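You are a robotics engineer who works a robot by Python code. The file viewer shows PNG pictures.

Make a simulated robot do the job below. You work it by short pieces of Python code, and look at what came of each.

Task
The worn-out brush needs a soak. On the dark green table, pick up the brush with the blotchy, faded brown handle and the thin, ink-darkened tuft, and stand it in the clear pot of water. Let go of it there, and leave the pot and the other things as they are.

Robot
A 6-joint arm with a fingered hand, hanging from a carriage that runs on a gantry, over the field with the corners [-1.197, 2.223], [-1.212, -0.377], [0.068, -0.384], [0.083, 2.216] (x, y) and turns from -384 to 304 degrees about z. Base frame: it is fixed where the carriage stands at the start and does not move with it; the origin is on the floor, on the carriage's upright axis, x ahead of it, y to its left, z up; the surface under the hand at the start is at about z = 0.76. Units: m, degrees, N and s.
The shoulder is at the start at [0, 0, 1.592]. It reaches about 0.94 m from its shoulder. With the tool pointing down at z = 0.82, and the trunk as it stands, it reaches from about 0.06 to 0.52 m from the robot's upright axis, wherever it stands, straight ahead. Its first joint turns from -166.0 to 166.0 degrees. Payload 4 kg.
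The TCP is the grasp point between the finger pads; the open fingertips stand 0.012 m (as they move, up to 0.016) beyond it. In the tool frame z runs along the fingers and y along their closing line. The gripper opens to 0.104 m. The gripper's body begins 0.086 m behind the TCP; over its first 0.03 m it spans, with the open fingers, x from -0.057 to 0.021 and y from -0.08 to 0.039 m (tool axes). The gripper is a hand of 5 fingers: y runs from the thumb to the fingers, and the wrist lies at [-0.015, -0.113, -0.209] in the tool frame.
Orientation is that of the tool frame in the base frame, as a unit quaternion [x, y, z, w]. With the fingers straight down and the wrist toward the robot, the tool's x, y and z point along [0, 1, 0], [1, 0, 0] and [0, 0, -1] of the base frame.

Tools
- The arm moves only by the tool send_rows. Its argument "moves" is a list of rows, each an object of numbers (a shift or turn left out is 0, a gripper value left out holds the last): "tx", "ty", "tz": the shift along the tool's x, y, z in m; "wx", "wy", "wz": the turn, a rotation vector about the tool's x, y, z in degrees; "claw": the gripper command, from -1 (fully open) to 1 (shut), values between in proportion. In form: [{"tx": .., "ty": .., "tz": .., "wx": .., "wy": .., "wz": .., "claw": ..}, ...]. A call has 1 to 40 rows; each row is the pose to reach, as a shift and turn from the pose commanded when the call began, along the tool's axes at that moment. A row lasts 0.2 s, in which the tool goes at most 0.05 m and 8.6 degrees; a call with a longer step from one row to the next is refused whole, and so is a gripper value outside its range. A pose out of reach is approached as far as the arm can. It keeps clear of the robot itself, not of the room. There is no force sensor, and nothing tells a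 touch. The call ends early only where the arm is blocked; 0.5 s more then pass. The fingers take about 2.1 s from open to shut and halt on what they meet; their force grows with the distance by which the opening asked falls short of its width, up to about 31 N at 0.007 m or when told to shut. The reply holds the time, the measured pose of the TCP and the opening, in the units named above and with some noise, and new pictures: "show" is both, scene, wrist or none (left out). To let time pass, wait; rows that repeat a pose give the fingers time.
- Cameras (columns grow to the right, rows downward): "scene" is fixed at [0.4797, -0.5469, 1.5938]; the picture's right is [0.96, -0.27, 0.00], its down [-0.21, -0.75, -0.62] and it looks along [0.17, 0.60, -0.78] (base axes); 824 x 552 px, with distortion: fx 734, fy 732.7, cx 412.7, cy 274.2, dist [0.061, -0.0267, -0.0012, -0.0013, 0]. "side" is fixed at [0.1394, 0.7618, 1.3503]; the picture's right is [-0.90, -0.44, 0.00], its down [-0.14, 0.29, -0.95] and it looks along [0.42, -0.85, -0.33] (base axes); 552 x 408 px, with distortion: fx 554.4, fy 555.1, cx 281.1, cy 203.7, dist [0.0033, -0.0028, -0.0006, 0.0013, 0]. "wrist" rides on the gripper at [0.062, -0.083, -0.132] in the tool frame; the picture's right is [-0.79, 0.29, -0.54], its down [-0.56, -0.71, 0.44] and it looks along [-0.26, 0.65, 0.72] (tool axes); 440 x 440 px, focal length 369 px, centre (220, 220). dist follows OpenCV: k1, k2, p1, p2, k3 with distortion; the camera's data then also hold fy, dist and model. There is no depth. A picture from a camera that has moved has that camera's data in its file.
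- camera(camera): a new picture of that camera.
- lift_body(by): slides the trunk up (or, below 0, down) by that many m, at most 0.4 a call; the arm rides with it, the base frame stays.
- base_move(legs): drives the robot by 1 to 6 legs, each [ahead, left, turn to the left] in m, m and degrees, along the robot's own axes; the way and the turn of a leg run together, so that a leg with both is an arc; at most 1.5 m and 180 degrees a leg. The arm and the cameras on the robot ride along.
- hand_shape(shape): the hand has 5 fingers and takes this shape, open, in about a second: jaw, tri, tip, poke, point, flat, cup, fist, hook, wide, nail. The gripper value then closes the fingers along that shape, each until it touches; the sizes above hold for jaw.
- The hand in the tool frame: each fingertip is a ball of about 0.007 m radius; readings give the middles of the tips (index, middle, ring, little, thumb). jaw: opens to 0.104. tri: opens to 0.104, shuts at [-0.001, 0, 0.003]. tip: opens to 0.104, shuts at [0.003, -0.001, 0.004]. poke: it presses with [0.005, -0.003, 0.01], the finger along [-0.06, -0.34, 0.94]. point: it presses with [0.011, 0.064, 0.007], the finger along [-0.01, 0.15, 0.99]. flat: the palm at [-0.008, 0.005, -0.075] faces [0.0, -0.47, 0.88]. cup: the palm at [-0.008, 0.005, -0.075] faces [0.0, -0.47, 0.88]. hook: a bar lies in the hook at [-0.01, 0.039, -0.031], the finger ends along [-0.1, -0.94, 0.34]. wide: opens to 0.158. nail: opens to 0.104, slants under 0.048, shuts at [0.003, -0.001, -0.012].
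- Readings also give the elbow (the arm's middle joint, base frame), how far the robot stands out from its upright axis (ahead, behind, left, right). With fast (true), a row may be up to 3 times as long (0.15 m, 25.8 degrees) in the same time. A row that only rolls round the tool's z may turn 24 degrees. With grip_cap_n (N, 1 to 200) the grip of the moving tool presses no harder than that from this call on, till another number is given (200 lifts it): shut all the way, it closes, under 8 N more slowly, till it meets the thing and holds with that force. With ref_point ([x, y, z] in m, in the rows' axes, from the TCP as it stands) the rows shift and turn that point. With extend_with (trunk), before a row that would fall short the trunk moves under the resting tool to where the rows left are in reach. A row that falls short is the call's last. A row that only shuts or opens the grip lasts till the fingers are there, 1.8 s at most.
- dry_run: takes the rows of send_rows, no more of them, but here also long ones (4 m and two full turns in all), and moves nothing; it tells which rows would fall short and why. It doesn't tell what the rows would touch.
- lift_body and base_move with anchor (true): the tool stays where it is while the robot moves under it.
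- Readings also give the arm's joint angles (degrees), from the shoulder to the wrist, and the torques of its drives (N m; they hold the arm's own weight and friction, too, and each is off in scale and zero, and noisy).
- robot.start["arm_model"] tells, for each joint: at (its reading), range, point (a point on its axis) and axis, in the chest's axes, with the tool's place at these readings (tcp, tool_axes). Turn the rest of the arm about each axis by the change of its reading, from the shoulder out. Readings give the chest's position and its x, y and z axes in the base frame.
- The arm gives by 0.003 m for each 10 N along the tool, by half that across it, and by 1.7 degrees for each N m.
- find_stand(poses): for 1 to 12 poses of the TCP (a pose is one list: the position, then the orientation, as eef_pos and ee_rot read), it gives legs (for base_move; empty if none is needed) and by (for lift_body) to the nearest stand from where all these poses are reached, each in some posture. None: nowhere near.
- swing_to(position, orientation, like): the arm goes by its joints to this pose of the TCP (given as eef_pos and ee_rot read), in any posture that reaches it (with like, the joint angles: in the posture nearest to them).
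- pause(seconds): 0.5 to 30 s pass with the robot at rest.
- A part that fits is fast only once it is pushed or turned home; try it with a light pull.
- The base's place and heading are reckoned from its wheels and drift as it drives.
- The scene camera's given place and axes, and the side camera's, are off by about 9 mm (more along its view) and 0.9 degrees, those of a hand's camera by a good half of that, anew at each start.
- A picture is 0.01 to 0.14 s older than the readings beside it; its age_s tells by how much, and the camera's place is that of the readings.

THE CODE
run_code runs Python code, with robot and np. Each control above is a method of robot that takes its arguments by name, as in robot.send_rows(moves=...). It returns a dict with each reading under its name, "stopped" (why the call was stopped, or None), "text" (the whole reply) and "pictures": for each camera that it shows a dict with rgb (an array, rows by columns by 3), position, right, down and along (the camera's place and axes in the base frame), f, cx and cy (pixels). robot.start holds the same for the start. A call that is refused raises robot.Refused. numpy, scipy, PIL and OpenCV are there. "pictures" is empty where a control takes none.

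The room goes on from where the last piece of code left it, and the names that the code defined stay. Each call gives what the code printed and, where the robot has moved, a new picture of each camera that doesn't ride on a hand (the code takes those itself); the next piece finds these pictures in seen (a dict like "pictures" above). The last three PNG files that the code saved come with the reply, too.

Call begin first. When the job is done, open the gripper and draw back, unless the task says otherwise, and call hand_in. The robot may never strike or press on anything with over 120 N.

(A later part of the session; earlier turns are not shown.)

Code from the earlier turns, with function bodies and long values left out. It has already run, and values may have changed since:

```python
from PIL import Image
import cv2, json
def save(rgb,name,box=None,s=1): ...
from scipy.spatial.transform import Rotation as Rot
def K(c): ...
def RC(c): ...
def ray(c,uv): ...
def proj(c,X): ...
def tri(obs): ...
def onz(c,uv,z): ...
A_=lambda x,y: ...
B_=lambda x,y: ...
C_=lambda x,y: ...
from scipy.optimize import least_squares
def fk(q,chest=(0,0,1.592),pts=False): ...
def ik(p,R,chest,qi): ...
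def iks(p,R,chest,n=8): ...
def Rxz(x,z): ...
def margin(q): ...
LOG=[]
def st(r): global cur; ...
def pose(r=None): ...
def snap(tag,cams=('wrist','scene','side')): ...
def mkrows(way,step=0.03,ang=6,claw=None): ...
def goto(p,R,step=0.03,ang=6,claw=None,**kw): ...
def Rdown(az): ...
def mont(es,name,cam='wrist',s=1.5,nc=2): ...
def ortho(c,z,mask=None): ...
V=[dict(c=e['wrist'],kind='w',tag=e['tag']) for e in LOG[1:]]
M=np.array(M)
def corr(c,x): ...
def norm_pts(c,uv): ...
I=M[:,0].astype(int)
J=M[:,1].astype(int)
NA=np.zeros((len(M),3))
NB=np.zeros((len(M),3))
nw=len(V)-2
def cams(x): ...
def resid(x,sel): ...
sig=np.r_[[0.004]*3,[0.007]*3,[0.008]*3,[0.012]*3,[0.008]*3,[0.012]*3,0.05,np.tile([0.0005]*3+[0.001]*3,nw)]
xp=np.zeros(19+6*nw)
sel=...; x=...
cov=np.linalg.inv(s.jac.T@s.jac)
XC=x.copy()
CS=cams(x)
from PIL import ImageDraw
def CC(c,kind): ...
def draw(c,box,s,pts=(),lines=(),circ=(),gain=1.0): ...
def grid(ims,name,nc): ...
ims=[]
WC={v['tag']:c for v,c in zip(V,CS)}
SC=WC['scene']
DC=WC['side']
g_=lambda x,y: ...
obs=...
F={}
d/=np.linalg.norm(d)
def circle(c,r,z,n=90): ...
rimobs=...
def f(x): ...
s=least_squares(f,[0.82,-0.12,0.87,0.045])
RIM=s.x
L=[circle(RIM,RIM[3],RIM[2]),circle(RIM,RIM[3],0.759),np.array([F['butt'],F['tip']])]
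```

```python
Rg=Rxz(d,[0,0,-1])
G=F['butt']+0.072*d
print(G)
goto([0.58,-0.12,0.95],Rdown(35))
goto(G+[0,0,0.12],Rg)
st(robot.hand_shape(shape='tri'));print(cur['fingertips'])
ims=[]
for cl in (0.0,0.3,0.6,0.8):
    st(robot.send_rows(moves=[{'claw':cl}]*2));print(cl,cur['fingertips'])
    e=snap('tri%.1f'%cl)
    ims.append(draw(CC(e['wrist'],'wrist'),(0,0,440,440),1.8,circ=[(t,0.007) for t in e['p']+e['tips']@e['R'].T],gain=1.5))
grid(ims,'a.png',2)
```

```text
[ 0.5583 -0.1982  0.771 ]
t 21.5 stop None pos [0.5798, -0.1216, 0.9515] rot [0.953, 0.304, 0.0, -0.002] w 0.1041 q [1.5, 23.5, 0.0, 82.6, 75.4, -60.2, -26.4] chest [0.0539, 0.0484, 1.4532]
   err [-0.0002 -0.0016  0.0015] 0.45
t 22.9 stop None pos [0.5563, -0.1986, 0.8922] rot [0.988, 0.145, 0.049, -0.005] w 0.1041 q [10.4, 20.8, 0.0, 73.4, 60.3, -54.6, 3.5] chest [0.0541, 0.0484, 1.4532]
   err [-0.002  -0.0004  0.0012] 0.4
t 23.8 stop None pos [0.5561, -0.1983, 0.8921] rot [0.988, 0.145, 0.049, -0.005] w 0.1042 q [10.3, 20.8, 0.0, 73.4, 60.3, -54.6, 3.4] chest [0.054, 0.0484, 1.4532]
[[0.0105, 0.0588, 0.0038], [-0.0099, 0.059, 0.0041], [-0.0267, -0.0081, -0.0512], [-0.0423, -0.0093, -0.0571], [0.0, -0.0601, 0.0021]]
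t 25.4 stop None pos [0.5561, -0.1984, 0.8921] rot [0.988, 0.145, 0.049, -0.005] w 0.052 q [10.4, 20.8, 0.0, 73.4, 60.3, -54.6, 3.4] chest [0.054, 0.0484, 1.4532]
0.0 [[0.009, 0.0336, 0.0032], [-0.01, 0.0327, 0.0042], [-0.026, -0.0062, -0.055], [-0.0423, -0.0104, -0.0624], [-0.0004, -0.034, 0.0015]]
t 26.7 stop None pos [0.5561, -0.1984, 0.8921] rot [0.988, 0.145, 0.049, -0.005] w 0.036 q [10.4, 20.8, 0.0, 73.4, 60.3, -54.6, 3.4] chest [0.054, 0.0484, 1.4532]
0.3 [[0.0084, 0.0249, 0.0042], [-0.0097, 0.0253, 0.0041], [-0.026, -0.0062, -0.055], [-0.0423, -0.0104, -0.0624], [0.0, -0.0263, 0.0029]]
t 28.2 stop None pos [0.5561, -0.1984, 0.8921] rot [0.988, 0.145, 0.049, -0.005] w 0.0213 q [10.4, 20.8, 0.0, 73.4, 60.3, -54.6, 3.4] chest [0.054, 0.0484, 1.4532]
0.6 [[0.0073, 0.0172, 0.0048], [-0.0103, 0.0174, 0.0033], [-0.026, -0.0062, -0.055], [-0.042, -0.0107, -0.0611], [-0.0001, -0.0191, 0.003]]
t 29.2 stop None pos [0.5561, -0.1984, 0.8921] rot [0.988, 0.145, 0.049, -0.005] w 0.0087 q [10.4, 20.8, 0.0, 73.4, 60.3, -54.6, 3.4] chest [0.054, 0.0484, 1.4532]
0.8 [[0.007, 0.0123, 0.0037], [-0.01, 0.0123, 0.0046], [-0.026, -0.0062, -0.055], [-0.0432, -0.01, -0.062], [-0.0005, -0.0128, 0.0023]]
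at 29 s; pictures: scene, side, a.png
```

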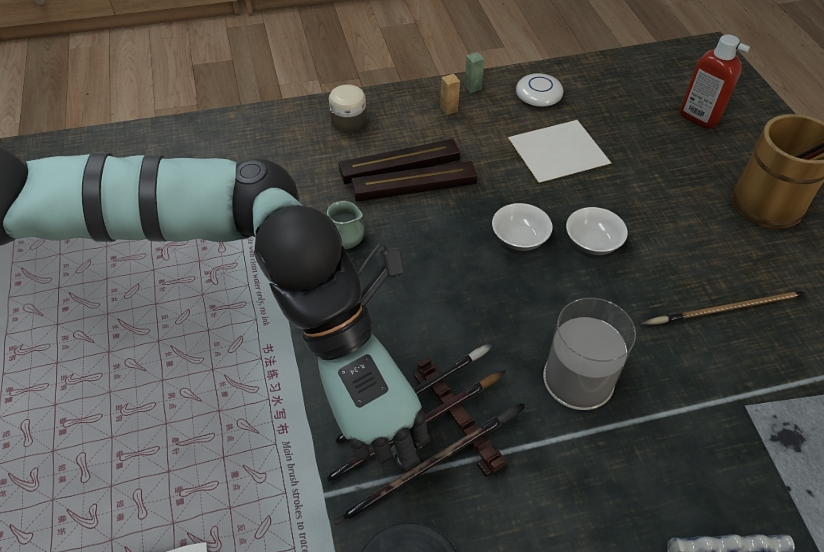

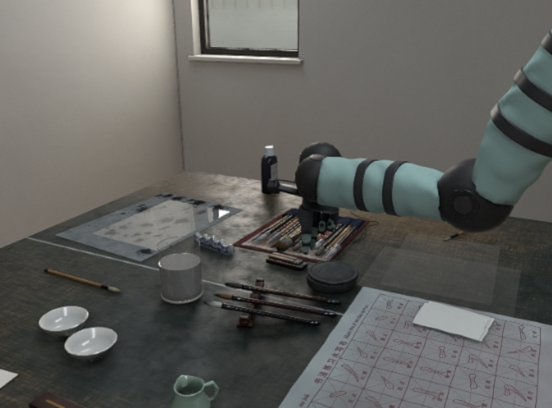

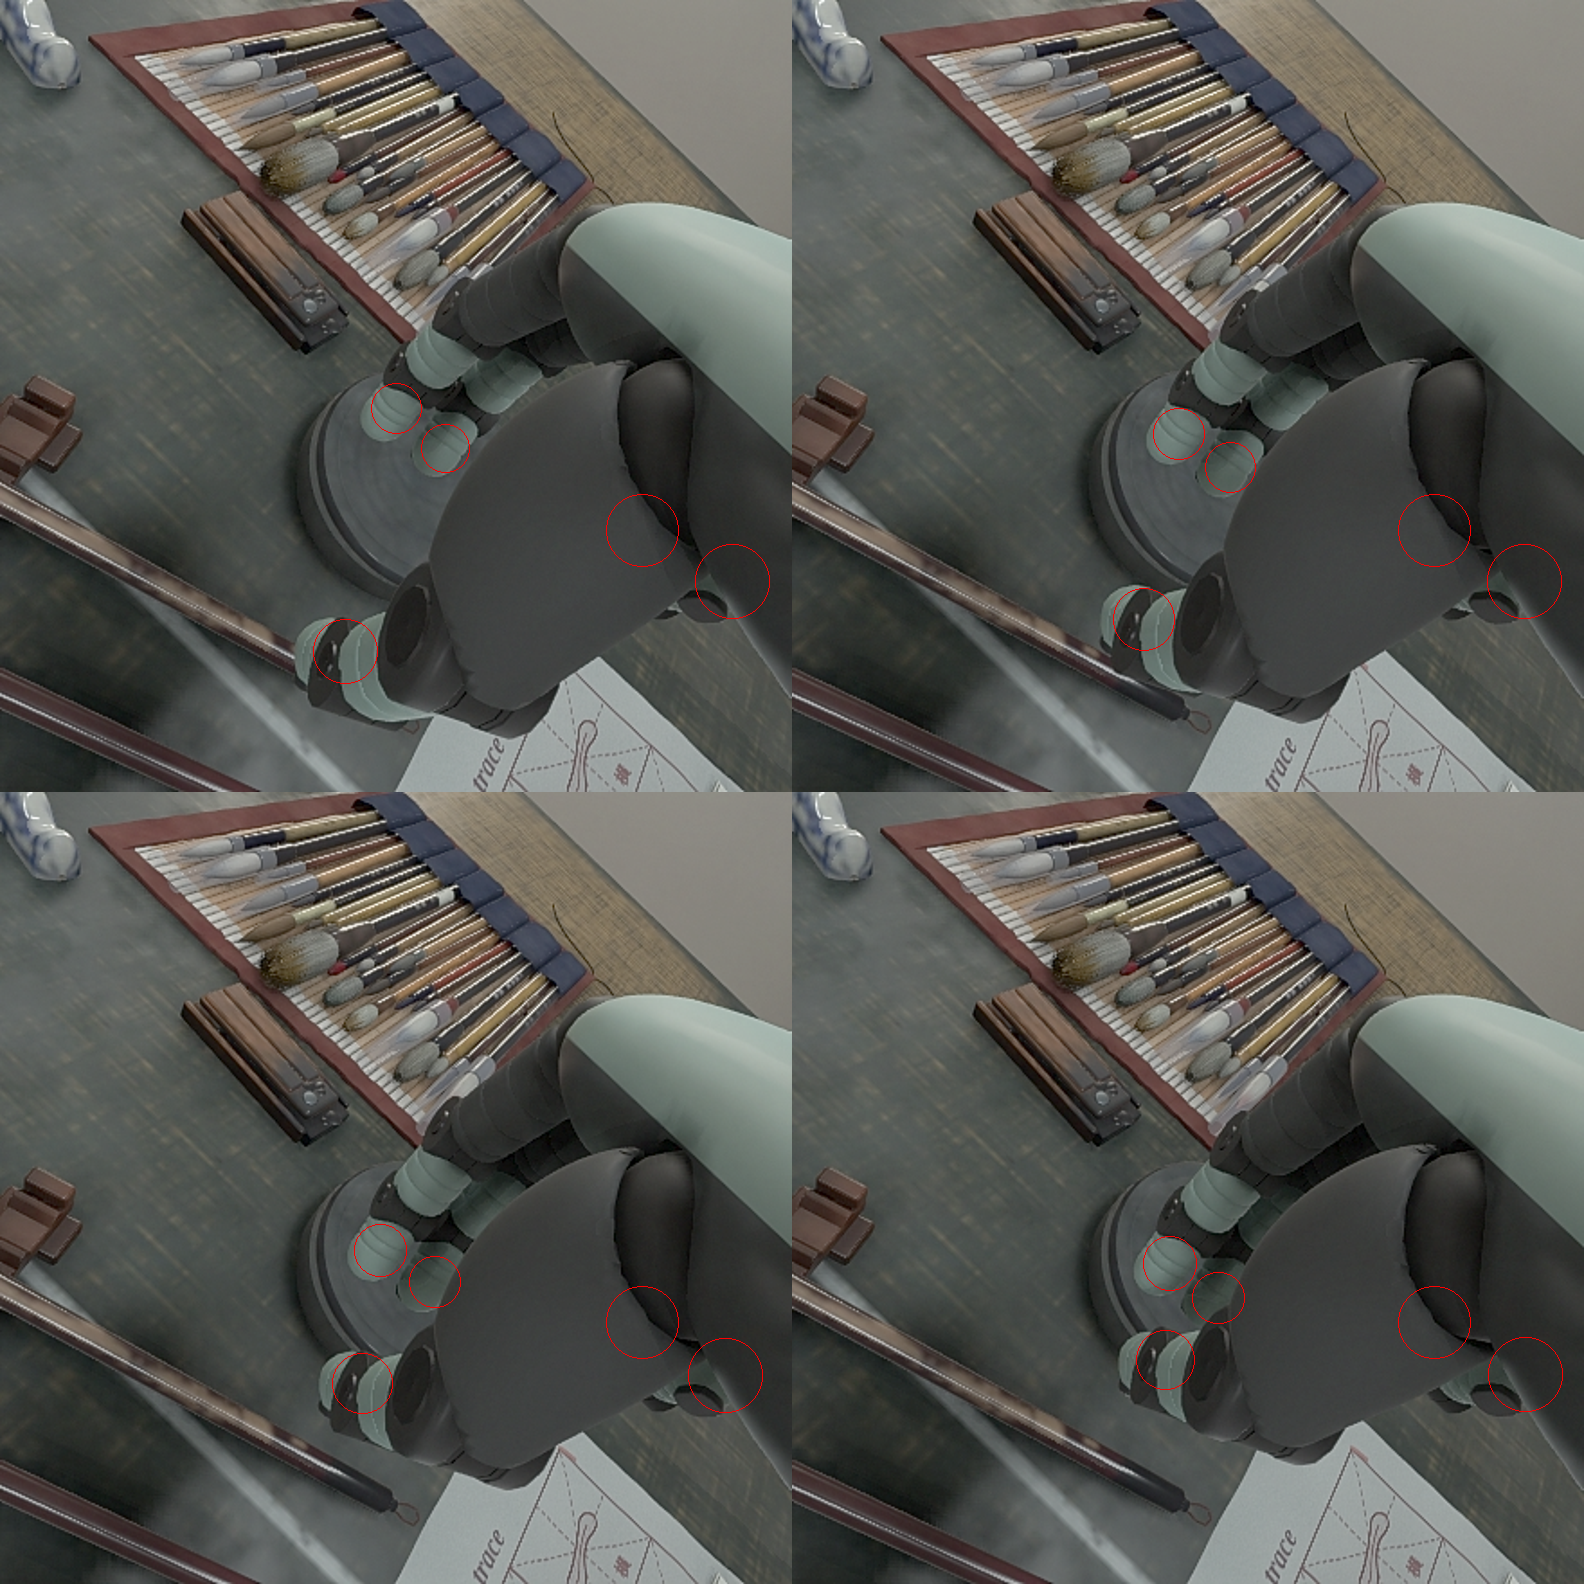

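```python
G=F['butt']+0.078*d
nrm=Rg[:,1]
for z in (0.76,0.79):
    for uv in [A_(350,850),A_(440,875),A_(260,875)]:
        X=onz(SC,uv,z);print(z,X,(X-G)@nrm,(X-G)@d)
print('neighbour',(F['butt2']-G)@nrm,(F['fer2']-G)@nrm)
st(robot.send_rows(moves=[{'claw':0.38}]*2))
goto(G+[0,0,0.035],Rg,step=0.02)
st(robot.pause(seconds=0.5))
goto(G+[0,0,0.03],Rg,step=0.02)
st(robot.pause(seconds=0.5))
e=snap('pre')
def show(e,name='a.png',extra=(),lines=None):
    tips=e['p']+e['tips']@e['R'].T;cc=[(t,0.007) for t in tips[[0,1,4]]]
    L=[np.array([F['butt'],F['tip']])] if lines is None else lines
    s=CC(e['scene'],'scene');dd=CC(e['side'],'side')
    a=proj(s,e['p'])[0].astype(int);b=proj(dd,e['p'])[0].astype(int)
    grid([draw(CC(e['wrist'],'wrist'),(0,0,440,440),2,lines=L,pts=[e['p']],gain=1.5),draw(CC(e['wrist'],'wrist'),(110,200,330,420),4,gain=1.5),
      draw(s,(a[0]-110,a[1]-90,a[0]+110,a[1]+70),4,circ=cc,gain=1.5),draw(dd,(b[0]-110,b[1]-80,b[0]+66,b[1]+50),5,circ=cc,gain=1.5)],name,2)
show(e)
```

```text
0.76 [ 0.5577 -0.2442  0.76  ] 0.04387026417369434 -0.02108389246381846
0.76 [ 0.5839 -0.2594  0.76  ] 0.06597604593382915 -0.0005687474462496674
0.76 [ 0.5275 -0.2448  0.76  ] 0.03558175212526202 -0.04996436908135619
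0.79 [ 0.5547 -0.255   0.79  ] 0.05332095721672664 -0.024099748247069827
0.79 [ 0.5799 -0.2696  0.79  ] 0.074629005058323 -0.004324935654828993
0.79 [ 0.5256 -0.2556  0.79  ] 0.04533155366701173 -0.051938011744467494
neighbour -0.05049042685932898 -0.050884521471221605
t 30.4 stop None pos [0.5561, -0.1984, 0.8921] rot [0.988, 0.145, 0.049, -0.005] w 0.0303 q [10.3, 20.8, 0.0, 73.4, 60.3, -54.6, 3.4] chest [0.054, 0.0484, 1.4532]
t 32.0 stop None pos [0.567, -0.1966, 0.8054] rot [0.988, 0.145, 0.049, -0.005] w 0.0303 q [11.8, 22.7, 0.0, 53.4, 42.5, -43.0, 24.8] chest [0.0539, 0.0484, 1.4532]
   err [ 0.003  -0.0002 -0.0012] 0.4
t 32.5 stop None pos [0.5671, -0.1966, 0.8055] rot [0.988, 0.145, 0.049, -0.005] w 0.0303 q [11.9, 22.7, 0.0, 53.4, 42.6, -43.0, 24.8] chest [0.054, 0.0484, 1.4532]
t 33.1 stop None pos [0.5638, -0.1964, 0.8014] rot [0.987, 0.15, 0.052, -0.009] w 0.0303 q [12.4, 22.1, 0.0, 53.7, 41.0, -42.9, 25.3] chest [0.054, 0.0484, 1.4532]
   err [-0.0002  0.     -0.0002] 0.48
t 33.6 stop None pos [0.5638, -0.1964, 0.8015] rot [0.987, 0.15, 0.052, -0.009] w 0.0303 q [12.4, 22.1, 0.0, 53.7, 41.1, -42.9, 25.3] chest [0.054, 0.0484, 1.4532]
at 34 s; pictures: scene, side, a.png
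```

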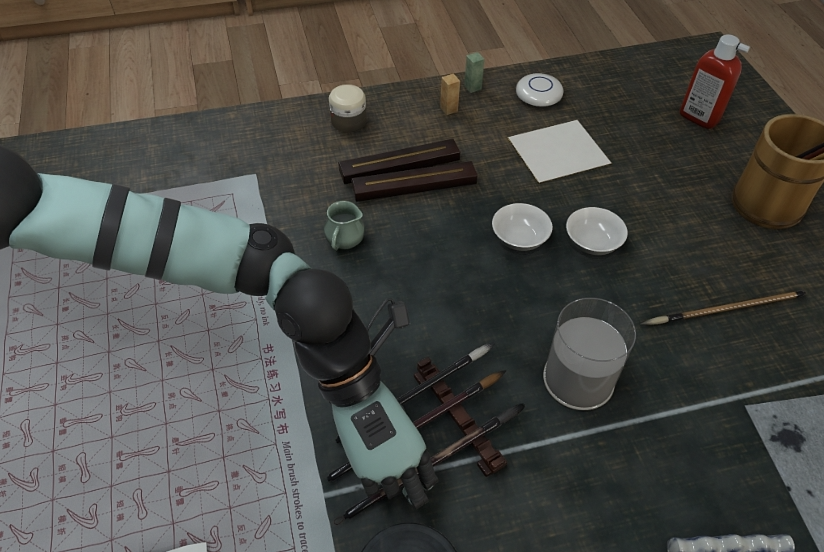

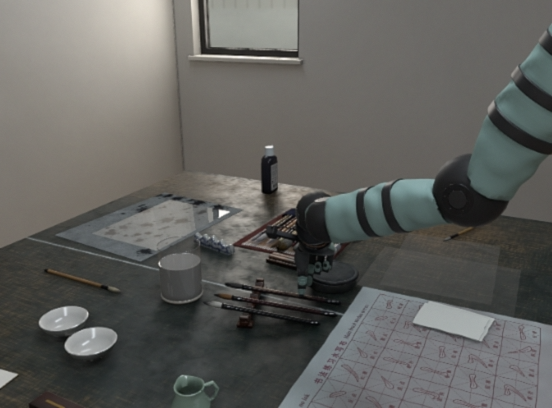

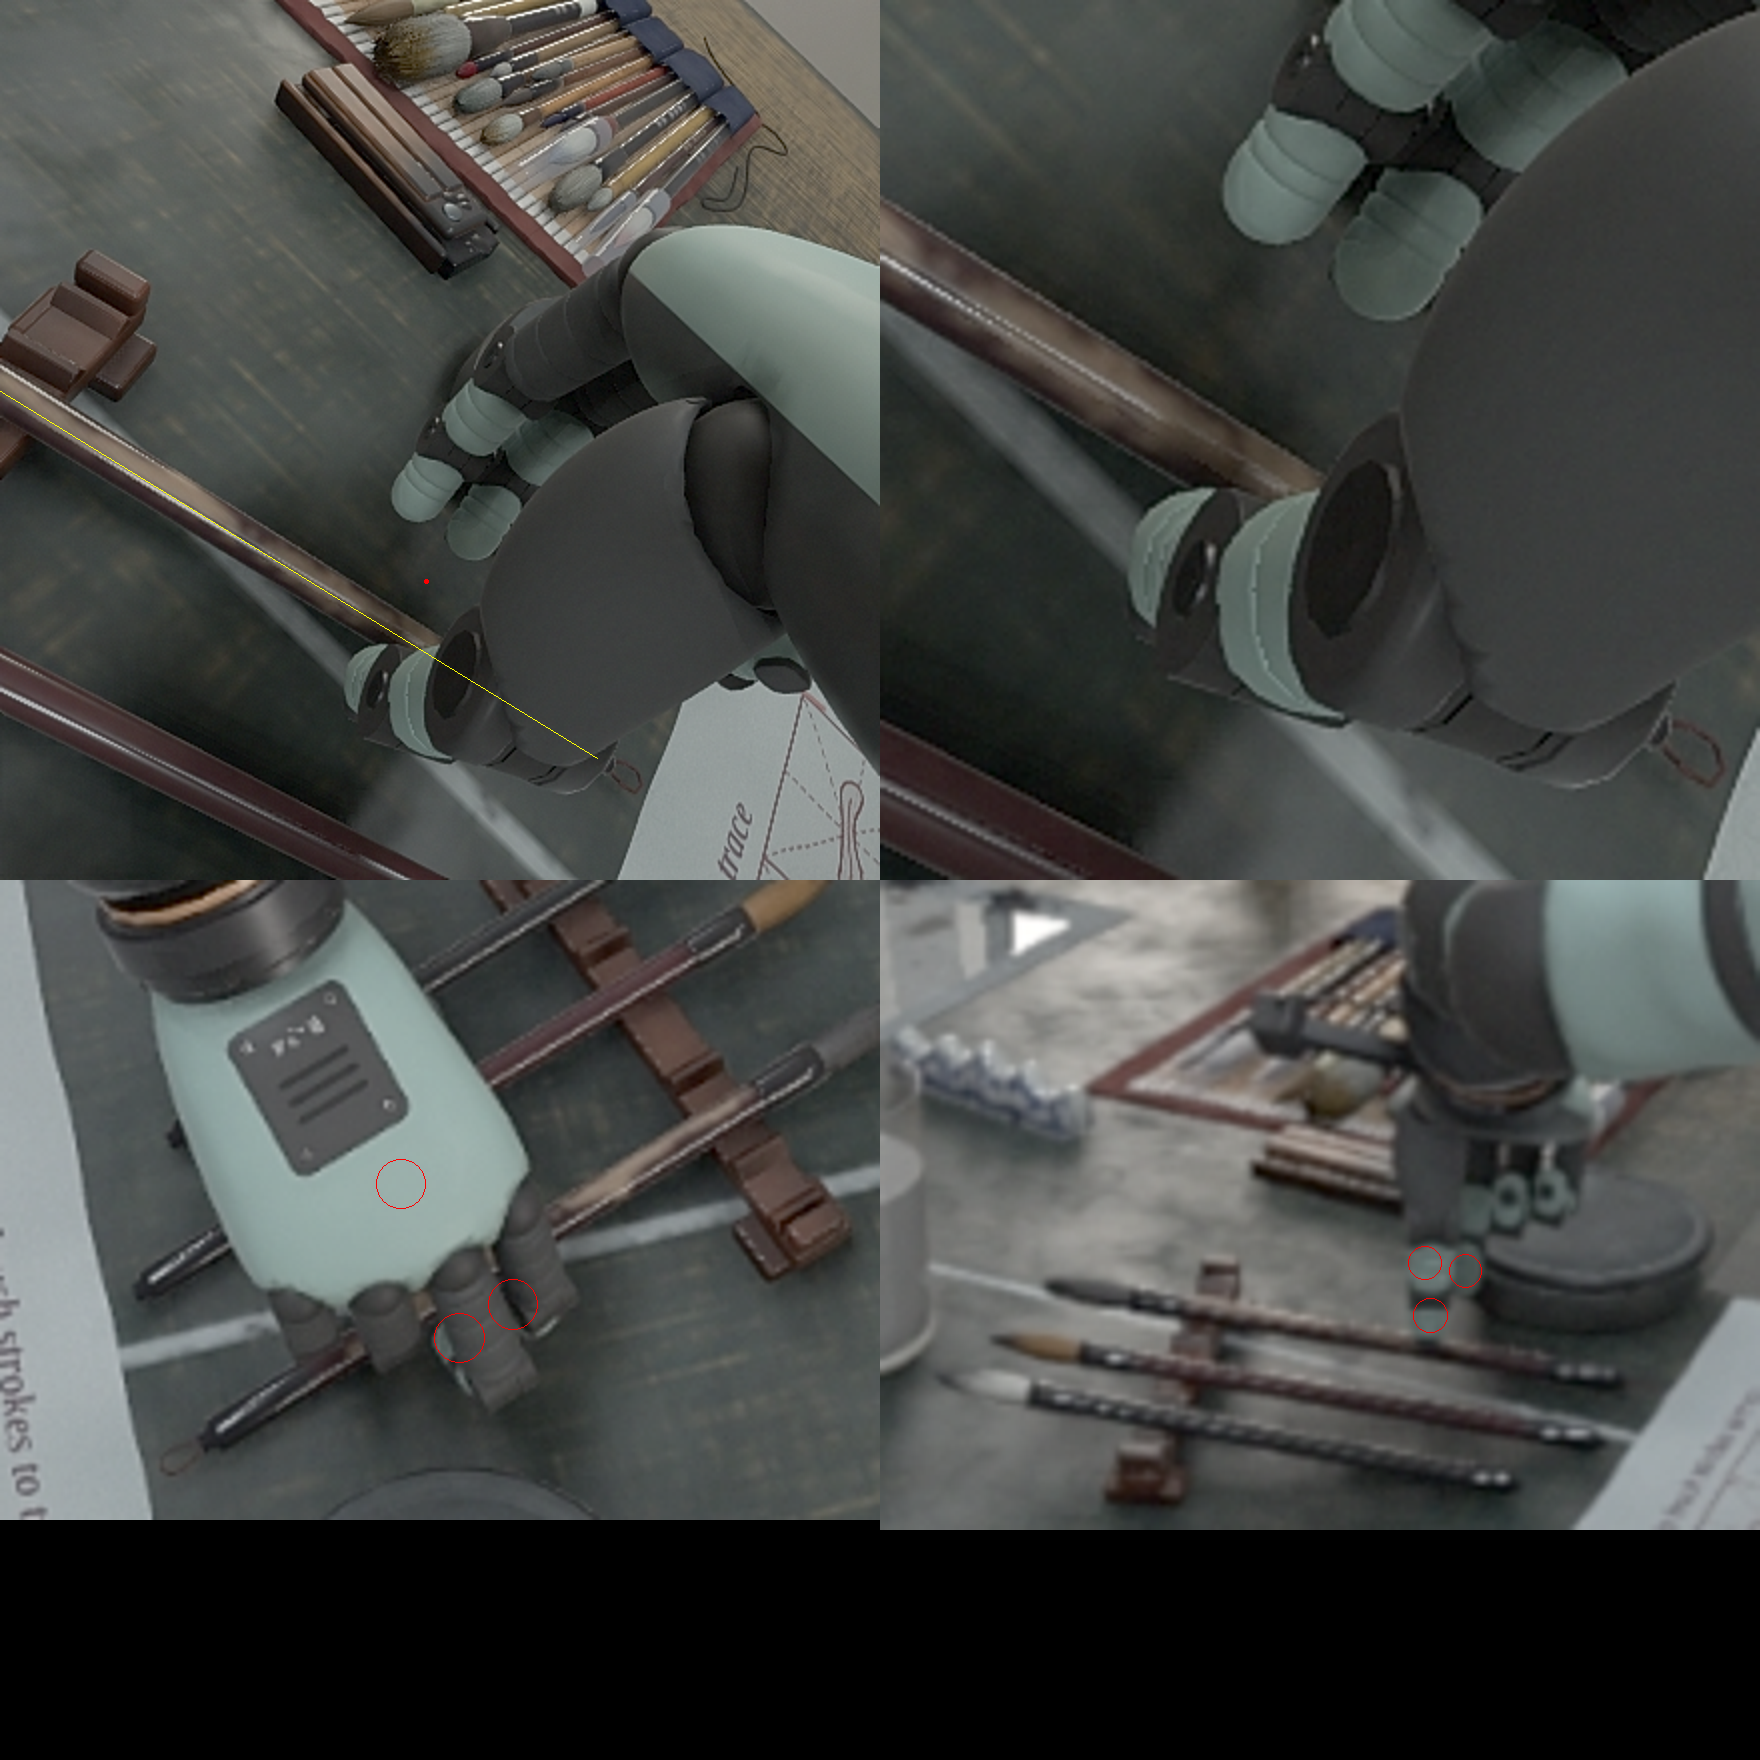

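```python
goto(G+[0,0,0.012],Rg,step=0.008)
st(robot.pause(seconds=0.5))
goto(G+[0,0,0.002],Rg,step=0.004)
st(robot.pause(seconds=0.5))
e=snap('at')
print(e['R'].T@(G-e['p']),e['R'].T@d,e['p']+e['tips']@e['R'].T)
show(e)
```

```text
t 34.6 stop None pos [0.5634, -0.1966, 0.7837] rot [0.987, 0.15, 0.05, -0.006] w 0.0303 q [12.4, 23.6, 0.0, 47.9, 39.1, -39.3, 28.5] chest [0.054, 0.0484, 1.4532]
   err [-0.0006 -0.0002  0.0001] 0.34
t 35.1 stop None pos [0.5633, -0.1964, 0.7836] rot [0.987, 0.151, 0.05, -0.006] w 0.0303 q [12.4, 23.6, 0.0, 47.9, 39.1, -39.4, 28.5] chest [0.054, 0.0484, 1.4532]
t 36.0 stop None pos [0.5655, -0.1955, 0.7741] rot [0.988, 0.145, 0.045, -0.007] w 0.0303 q [12.4, 25.3, 0.0, 43.2, 38.2, -37.6, 30.6] chest [0.0539, 0.0484, 1.4532]
   err [0.0015 0.0009 0.0005] 0.56
t 36.5 stop None pos [0.5656, -0.1957, 0.7743] rot [0.988, 0.145, 0.045, -0.007] w 0.0303 q [12.4, 25.2, 0.0, 43.3, 38.2, -37.6, 30.6] chest [0.054, 0.0484, 1.4532]
[-0.002   0.0002  0.0025] [ 1.     -0.0053 -0.0082] [[ 0.5802 -0.2164  0.7713]
 [ 0.5633 -0.221   0.7694]
 [ 0.5342 -0.1987  0.8267]
 [ 0.5161 -0.2001  0.8321]
 [ 0.5586 -0.1731  0.7719]]
at 36 s; pictures: scene, side, a.png
```

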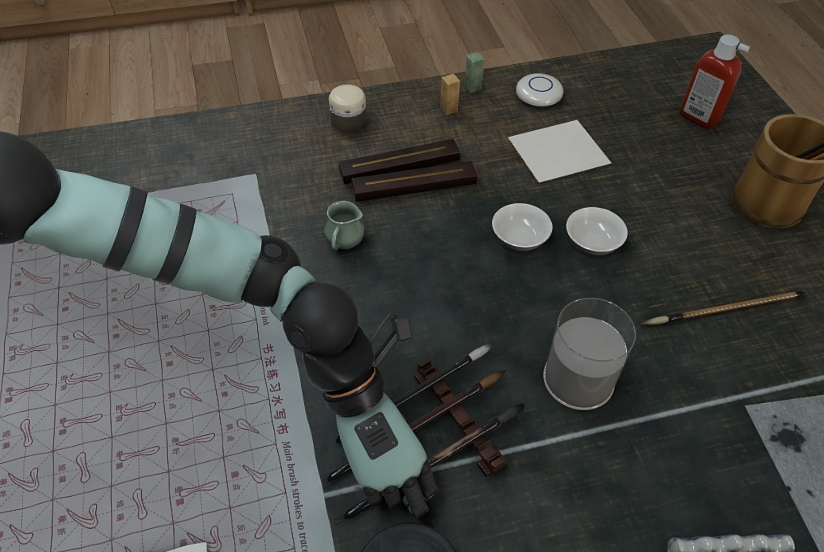

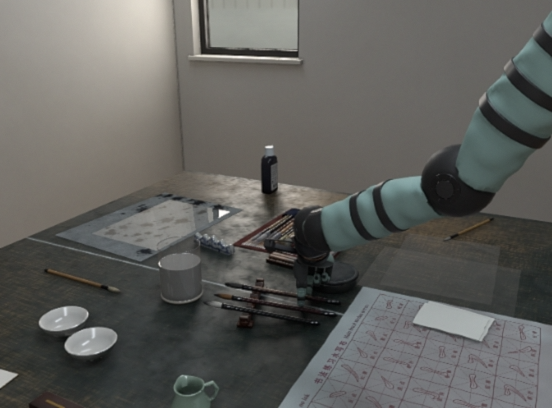

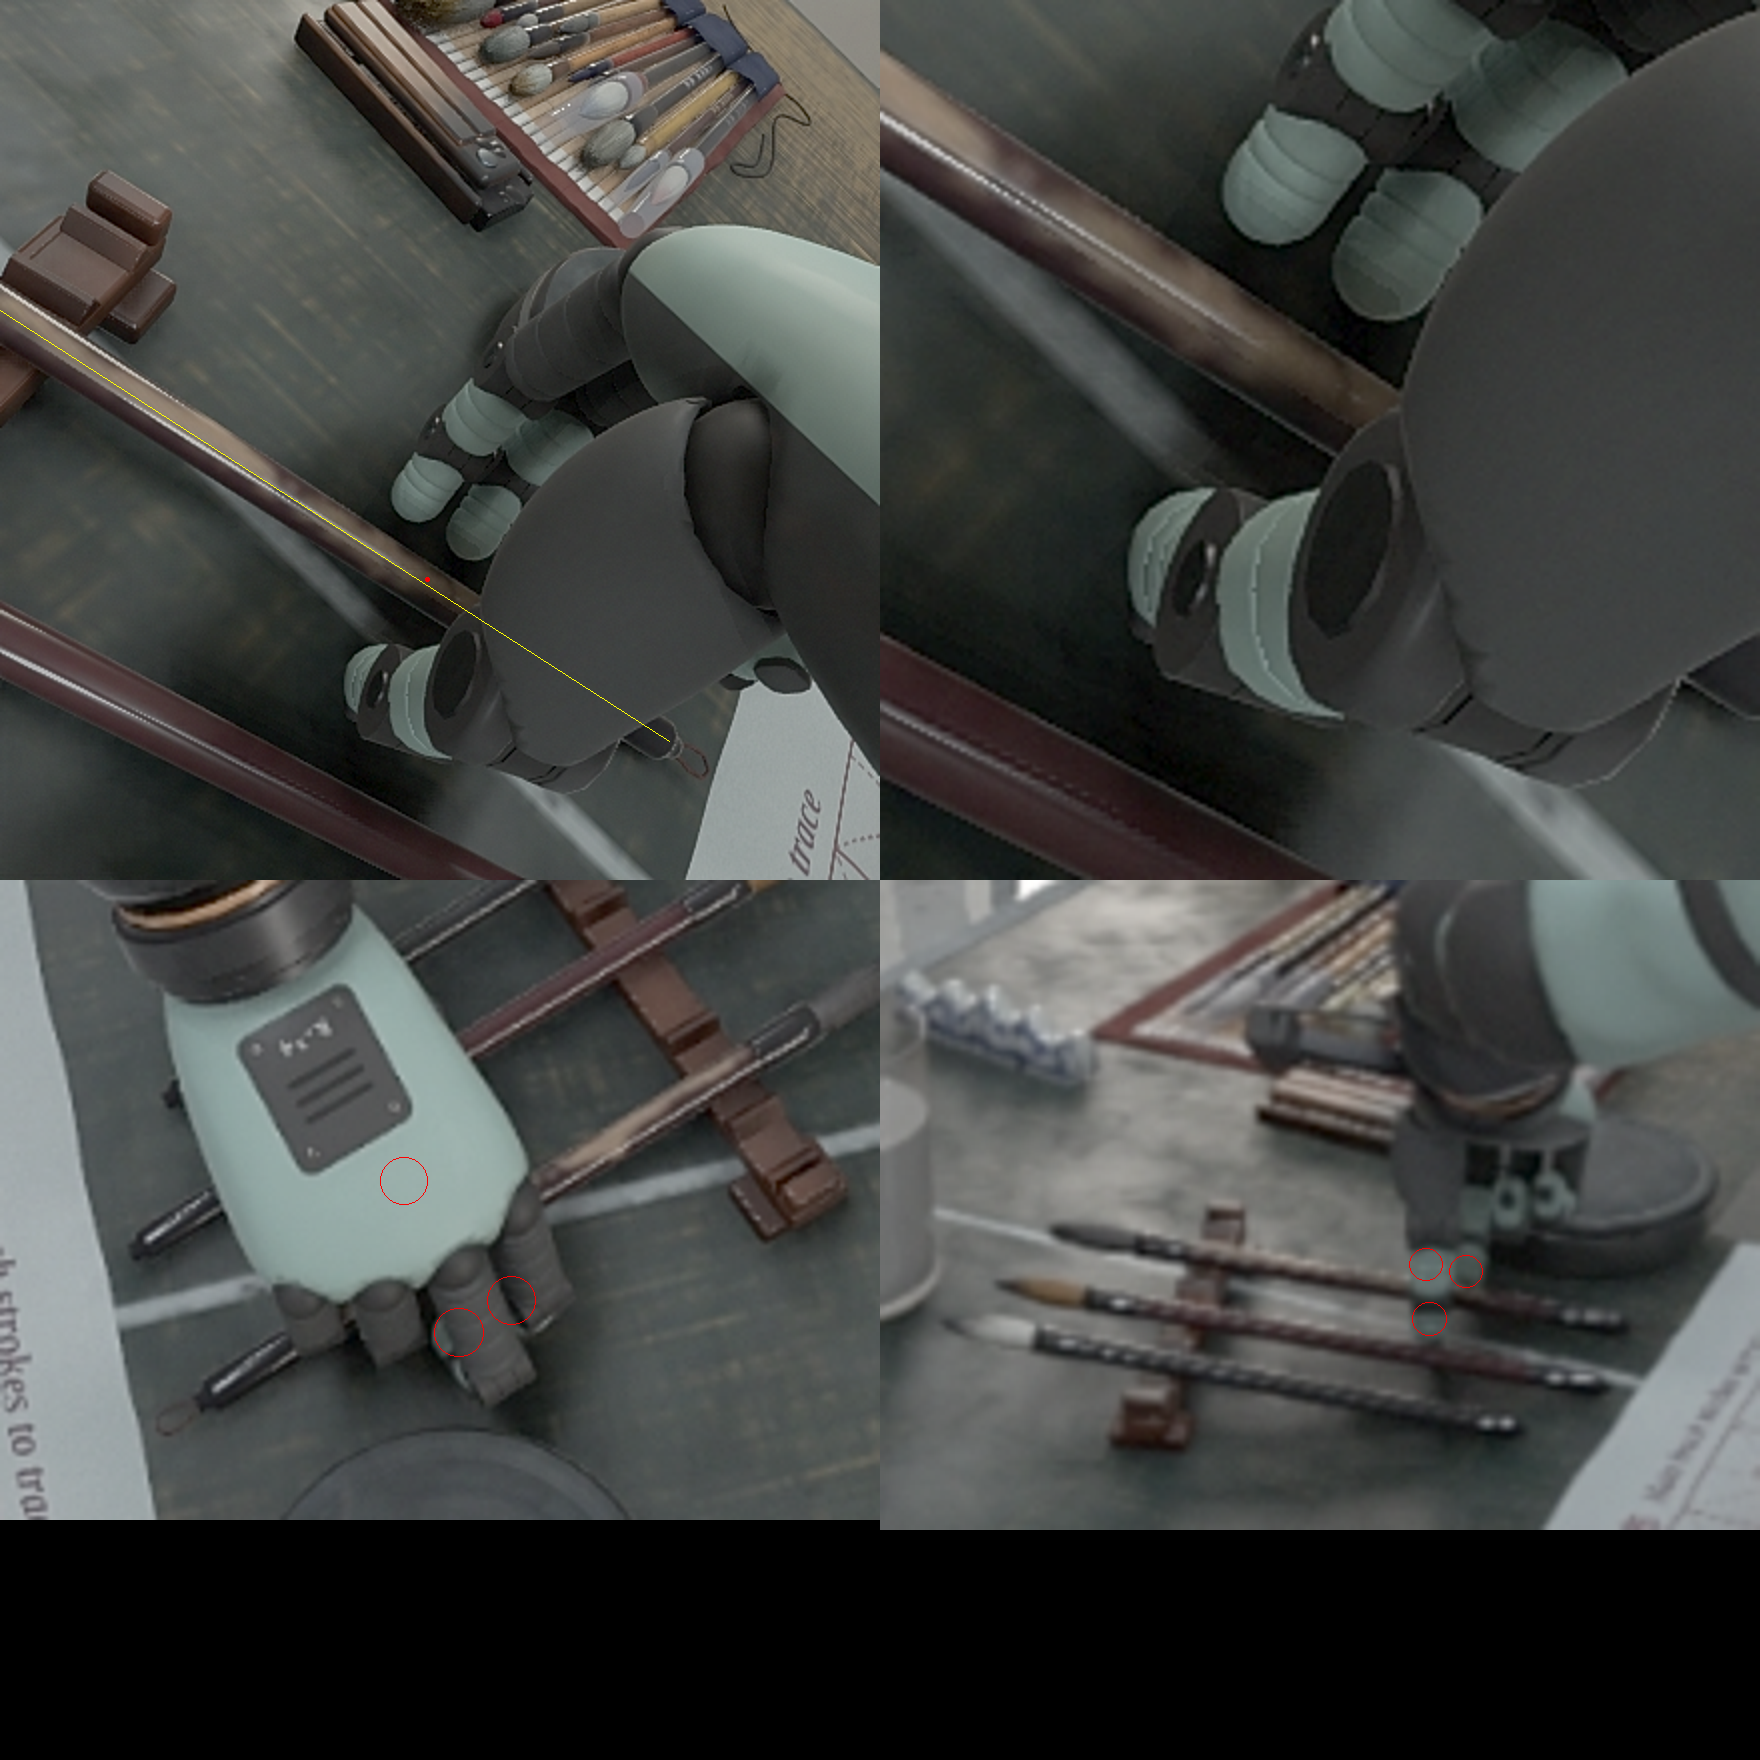

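```python
st(robot.send_rows(moves=[{'tz':0.001}]*2))
st(robot.send_rows(moves=[{'claw':0.65}],grip_cap_n=12))
st(robot.send_rows(moves=[{'claw':1.0}]*3,grip_cap_n=12))
st(robot.pause(seconds=0.5));print(cur['fingertips'])
e=snap('grip');show(e)
```

```text
t 36.9 stop None pos [0.5642, -0.1964, 0.7737] rot [0.988, 0.145, 0.045, -0.007] w 0.0303 q [12.6, 25.4, 0.0, 42.9, 38.0, -37.3, 30.8] chest [0.054, 0.0484, 1.4532]
t 38.0 stop None pos [0.5642, -0.1963, 0.7736] rot [0.988, 0.145, 0.045, -0.007] w 0.0184 q [12.5, 25.4, 0.0, 42.9, 38.0, -37.3, 30.7] chest [0.054, 0.0484, 1.4532]
t 39.5 stop None pos [0.5641, -0.1963, 0.7736] rot [0.988, 0.145, 0.045, -0.007] w 0.0032 q [12.5, 25.4, 0.0, 42.9, 38.0, -37.3, 30.8] chest [0.054, 0.0484, 1.4532]
t 40.1 stop None pos [0.5642, -0.1963, 0.7736] rot [0.988, 0.145, 0.045, -0.007] w 0.0005 q [12.5, 25.4, 0.0, 42.9, 38.0, -37.3, 30.7] chest [0.054, 0.0484, 1.4532]
[[0.0056, 0.0069, 0.0031], [-0.0099, 0.0029, 0.0019], [-0.0263, -0.0071, -0.0589], [-0.0419, -0.0101, -0.0649], [0.0001, -0.0026, 0.0008]]
at 40 s; pictures: scene, side, a.png
```

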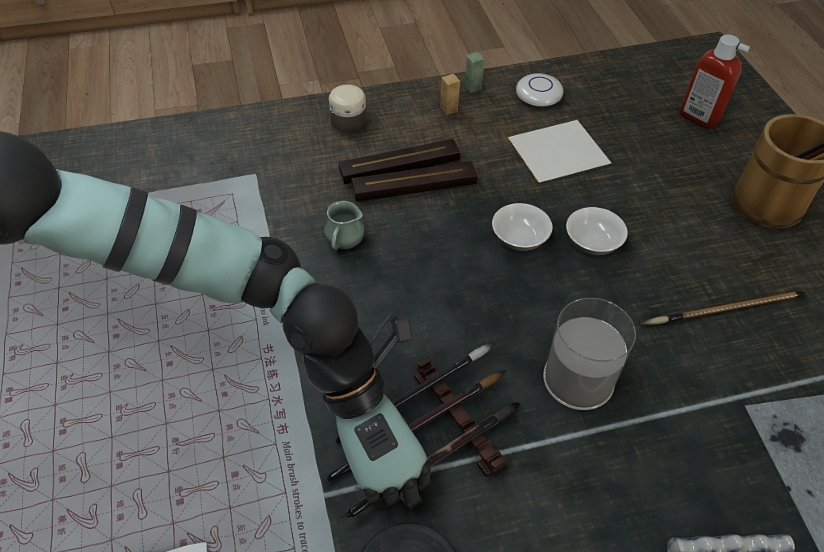

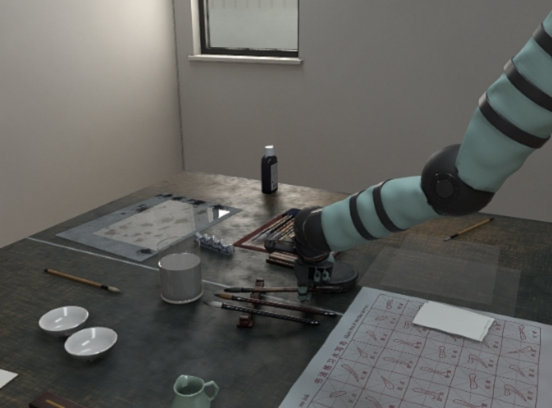

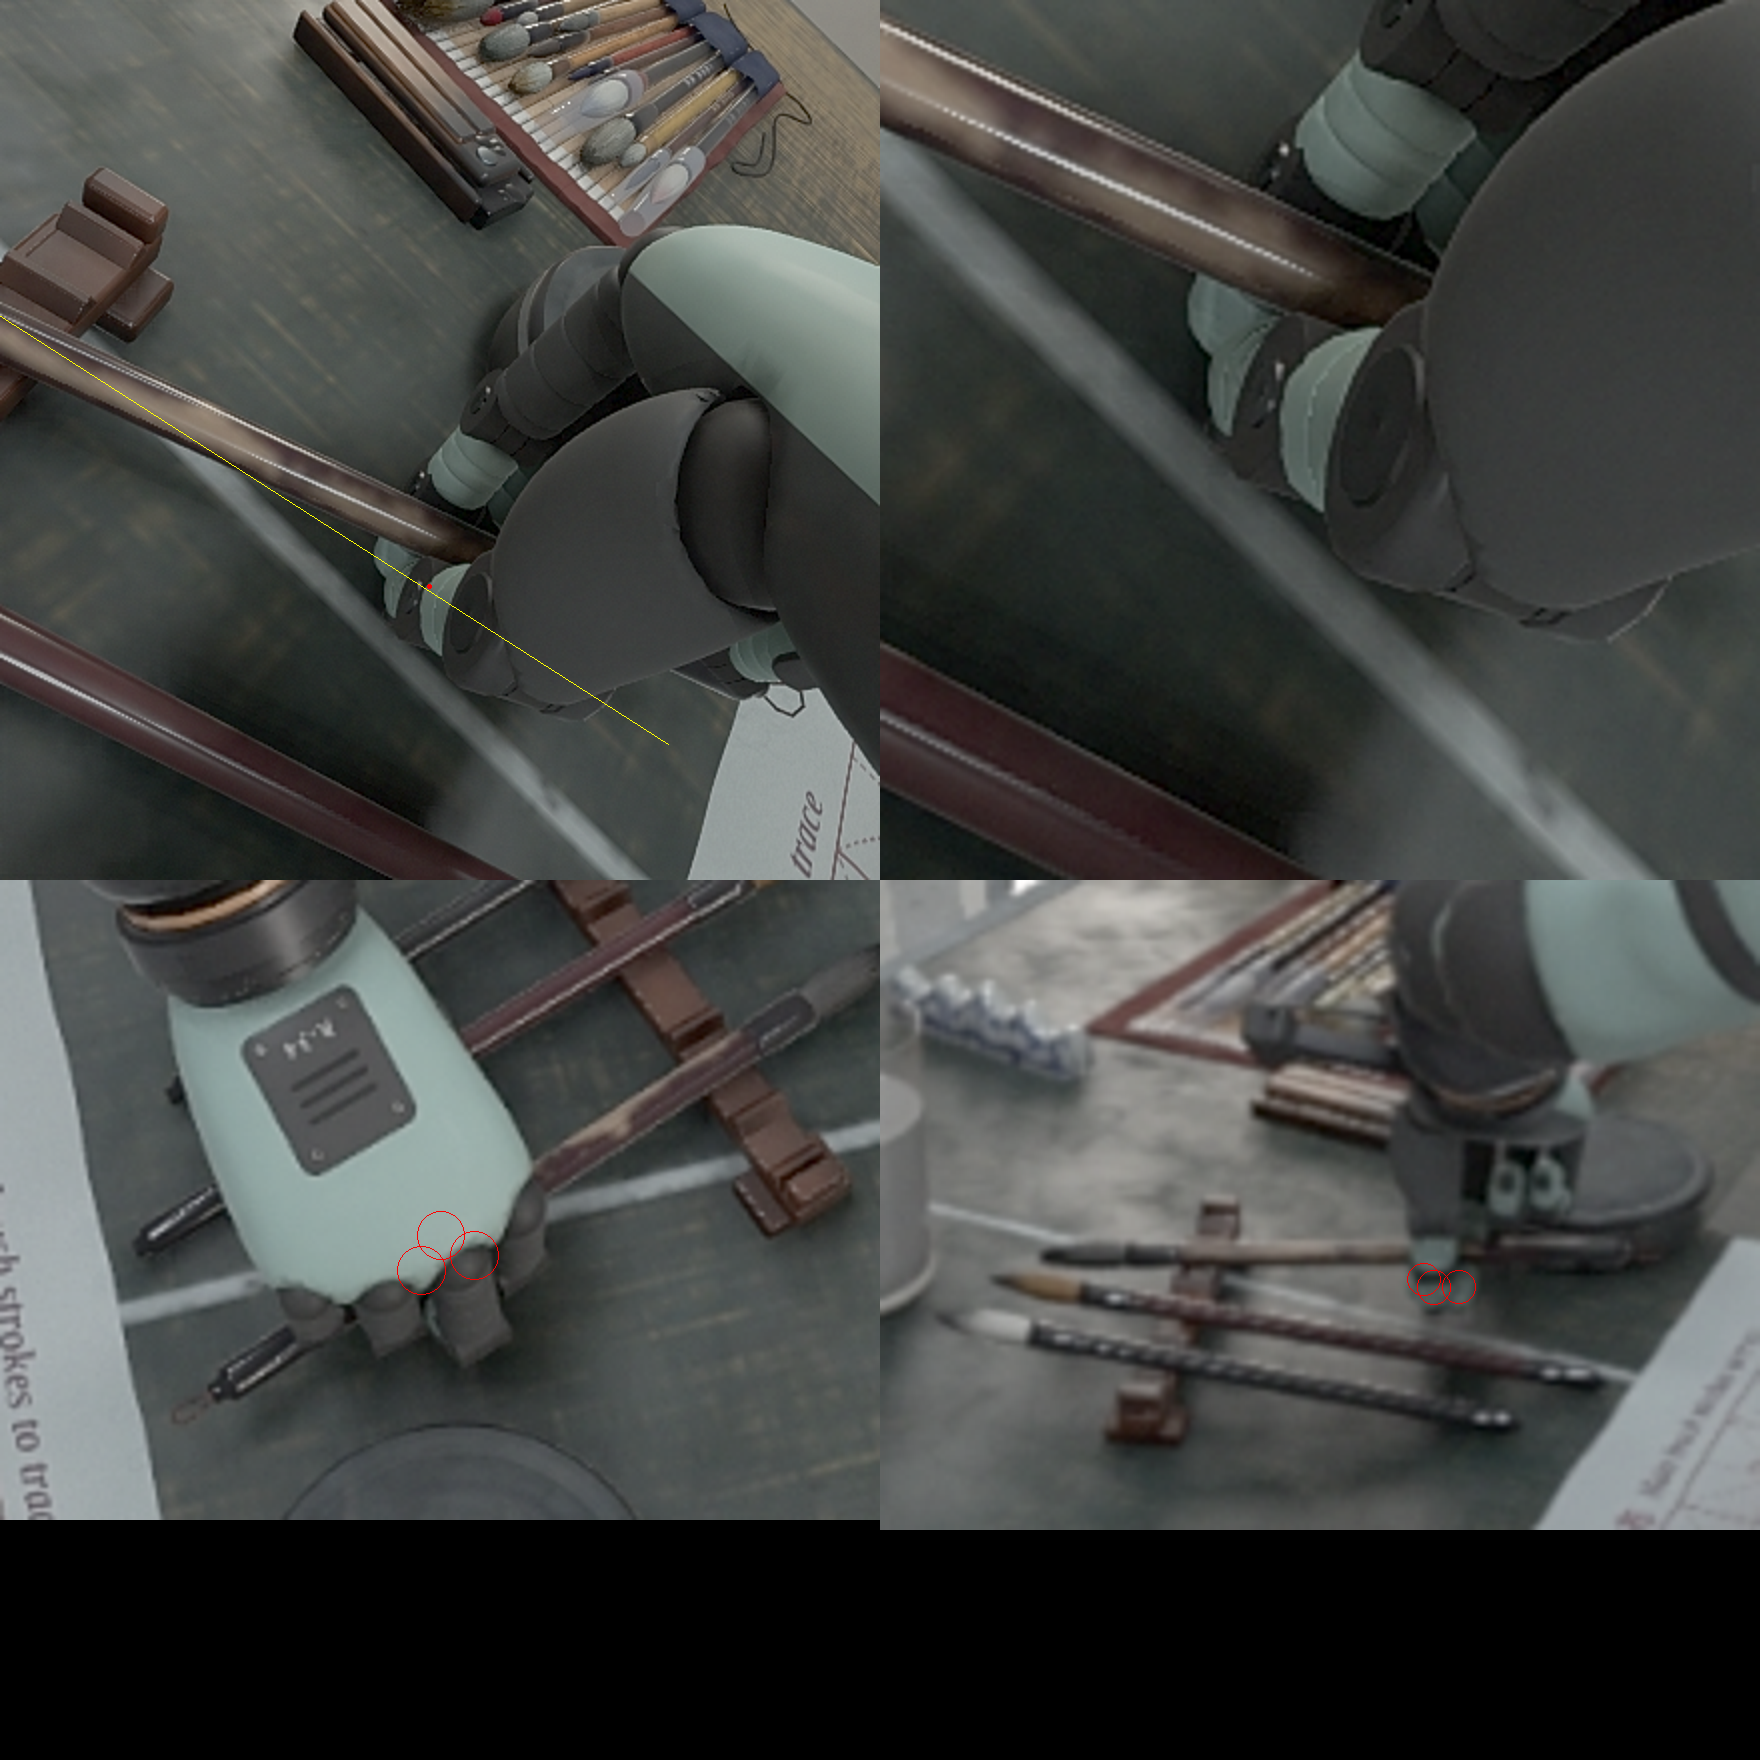

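```python
st(robot.pause(seconds=1.0));print(cur['fingertips'])
e0=snap('grip2')
p,R=pose()
goto(p+[0,0,0.01],R,step=0.003)
st(robot.pause(seconds=1.0));print(cur['fingertips'])
e=snap('lift1')
ims=[]
for ee in (e0,e):
    ims.append(draw(CC(ee['wrist'],'wrist'),(0,100,440,440),2,gain=1.6))
for ee in (e0,e):
    ims.append(draw(CC(ee['side'],'side'),(210,245,356,335),6,gain=1.6))
grid(ims,'a.png',2)
```

```text
t 41.4 stop None pos [0.5642, -0.1963, 0.7736] rot [0.988, 0.145, 0.045, -0.007] w 0.0005 q [12.5, 25.4, 0.0, 42.9, 38.0, -37.3, 30.7] chest [0.054, 0.0484, 1.4532]
[[0.0056, 0.0069, 0.0031], [-0.0104, 0.0013, 0.0015], [-0.027, -0.0049, -0.0662], [-0.0427, -0.0071, -0.071], [0.0001, -0.0026, 0.0008]]
t 42.5 stop None pos [0.5632, -0.1959, 0.7833] rot [0.988, 0.145, 0.045, -0.007] w 0.0005 q [12.3, 24.3, 0.0, 46.5, 39.5, -39.4, 28.8] chest [0.054, 0.0485, 1.4532]
   err [-0.001   0.0004 -0.0003] 0.0
t 43.5 stop None pos [0.5633, -0.1962, 0.7834] rot [0.988, 0.145, 0.045, -0.007] w 0.0005 q [12.3, 24.4, 0.0, 46.5, 39.5, -39.4, 28.8] chest [0.054, 0.0484, 1.4532]
[[0.0056, 0.0069, 0.0031], [-0.0104, 0.0013, 0.0015], [-0.027, -0.0049, -0.0662], [-0.0427, -0.0071, -0.071], [0.0001, -0.0026, 0.0008]]
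at 44 s; pictures: scene, side, a.png
```

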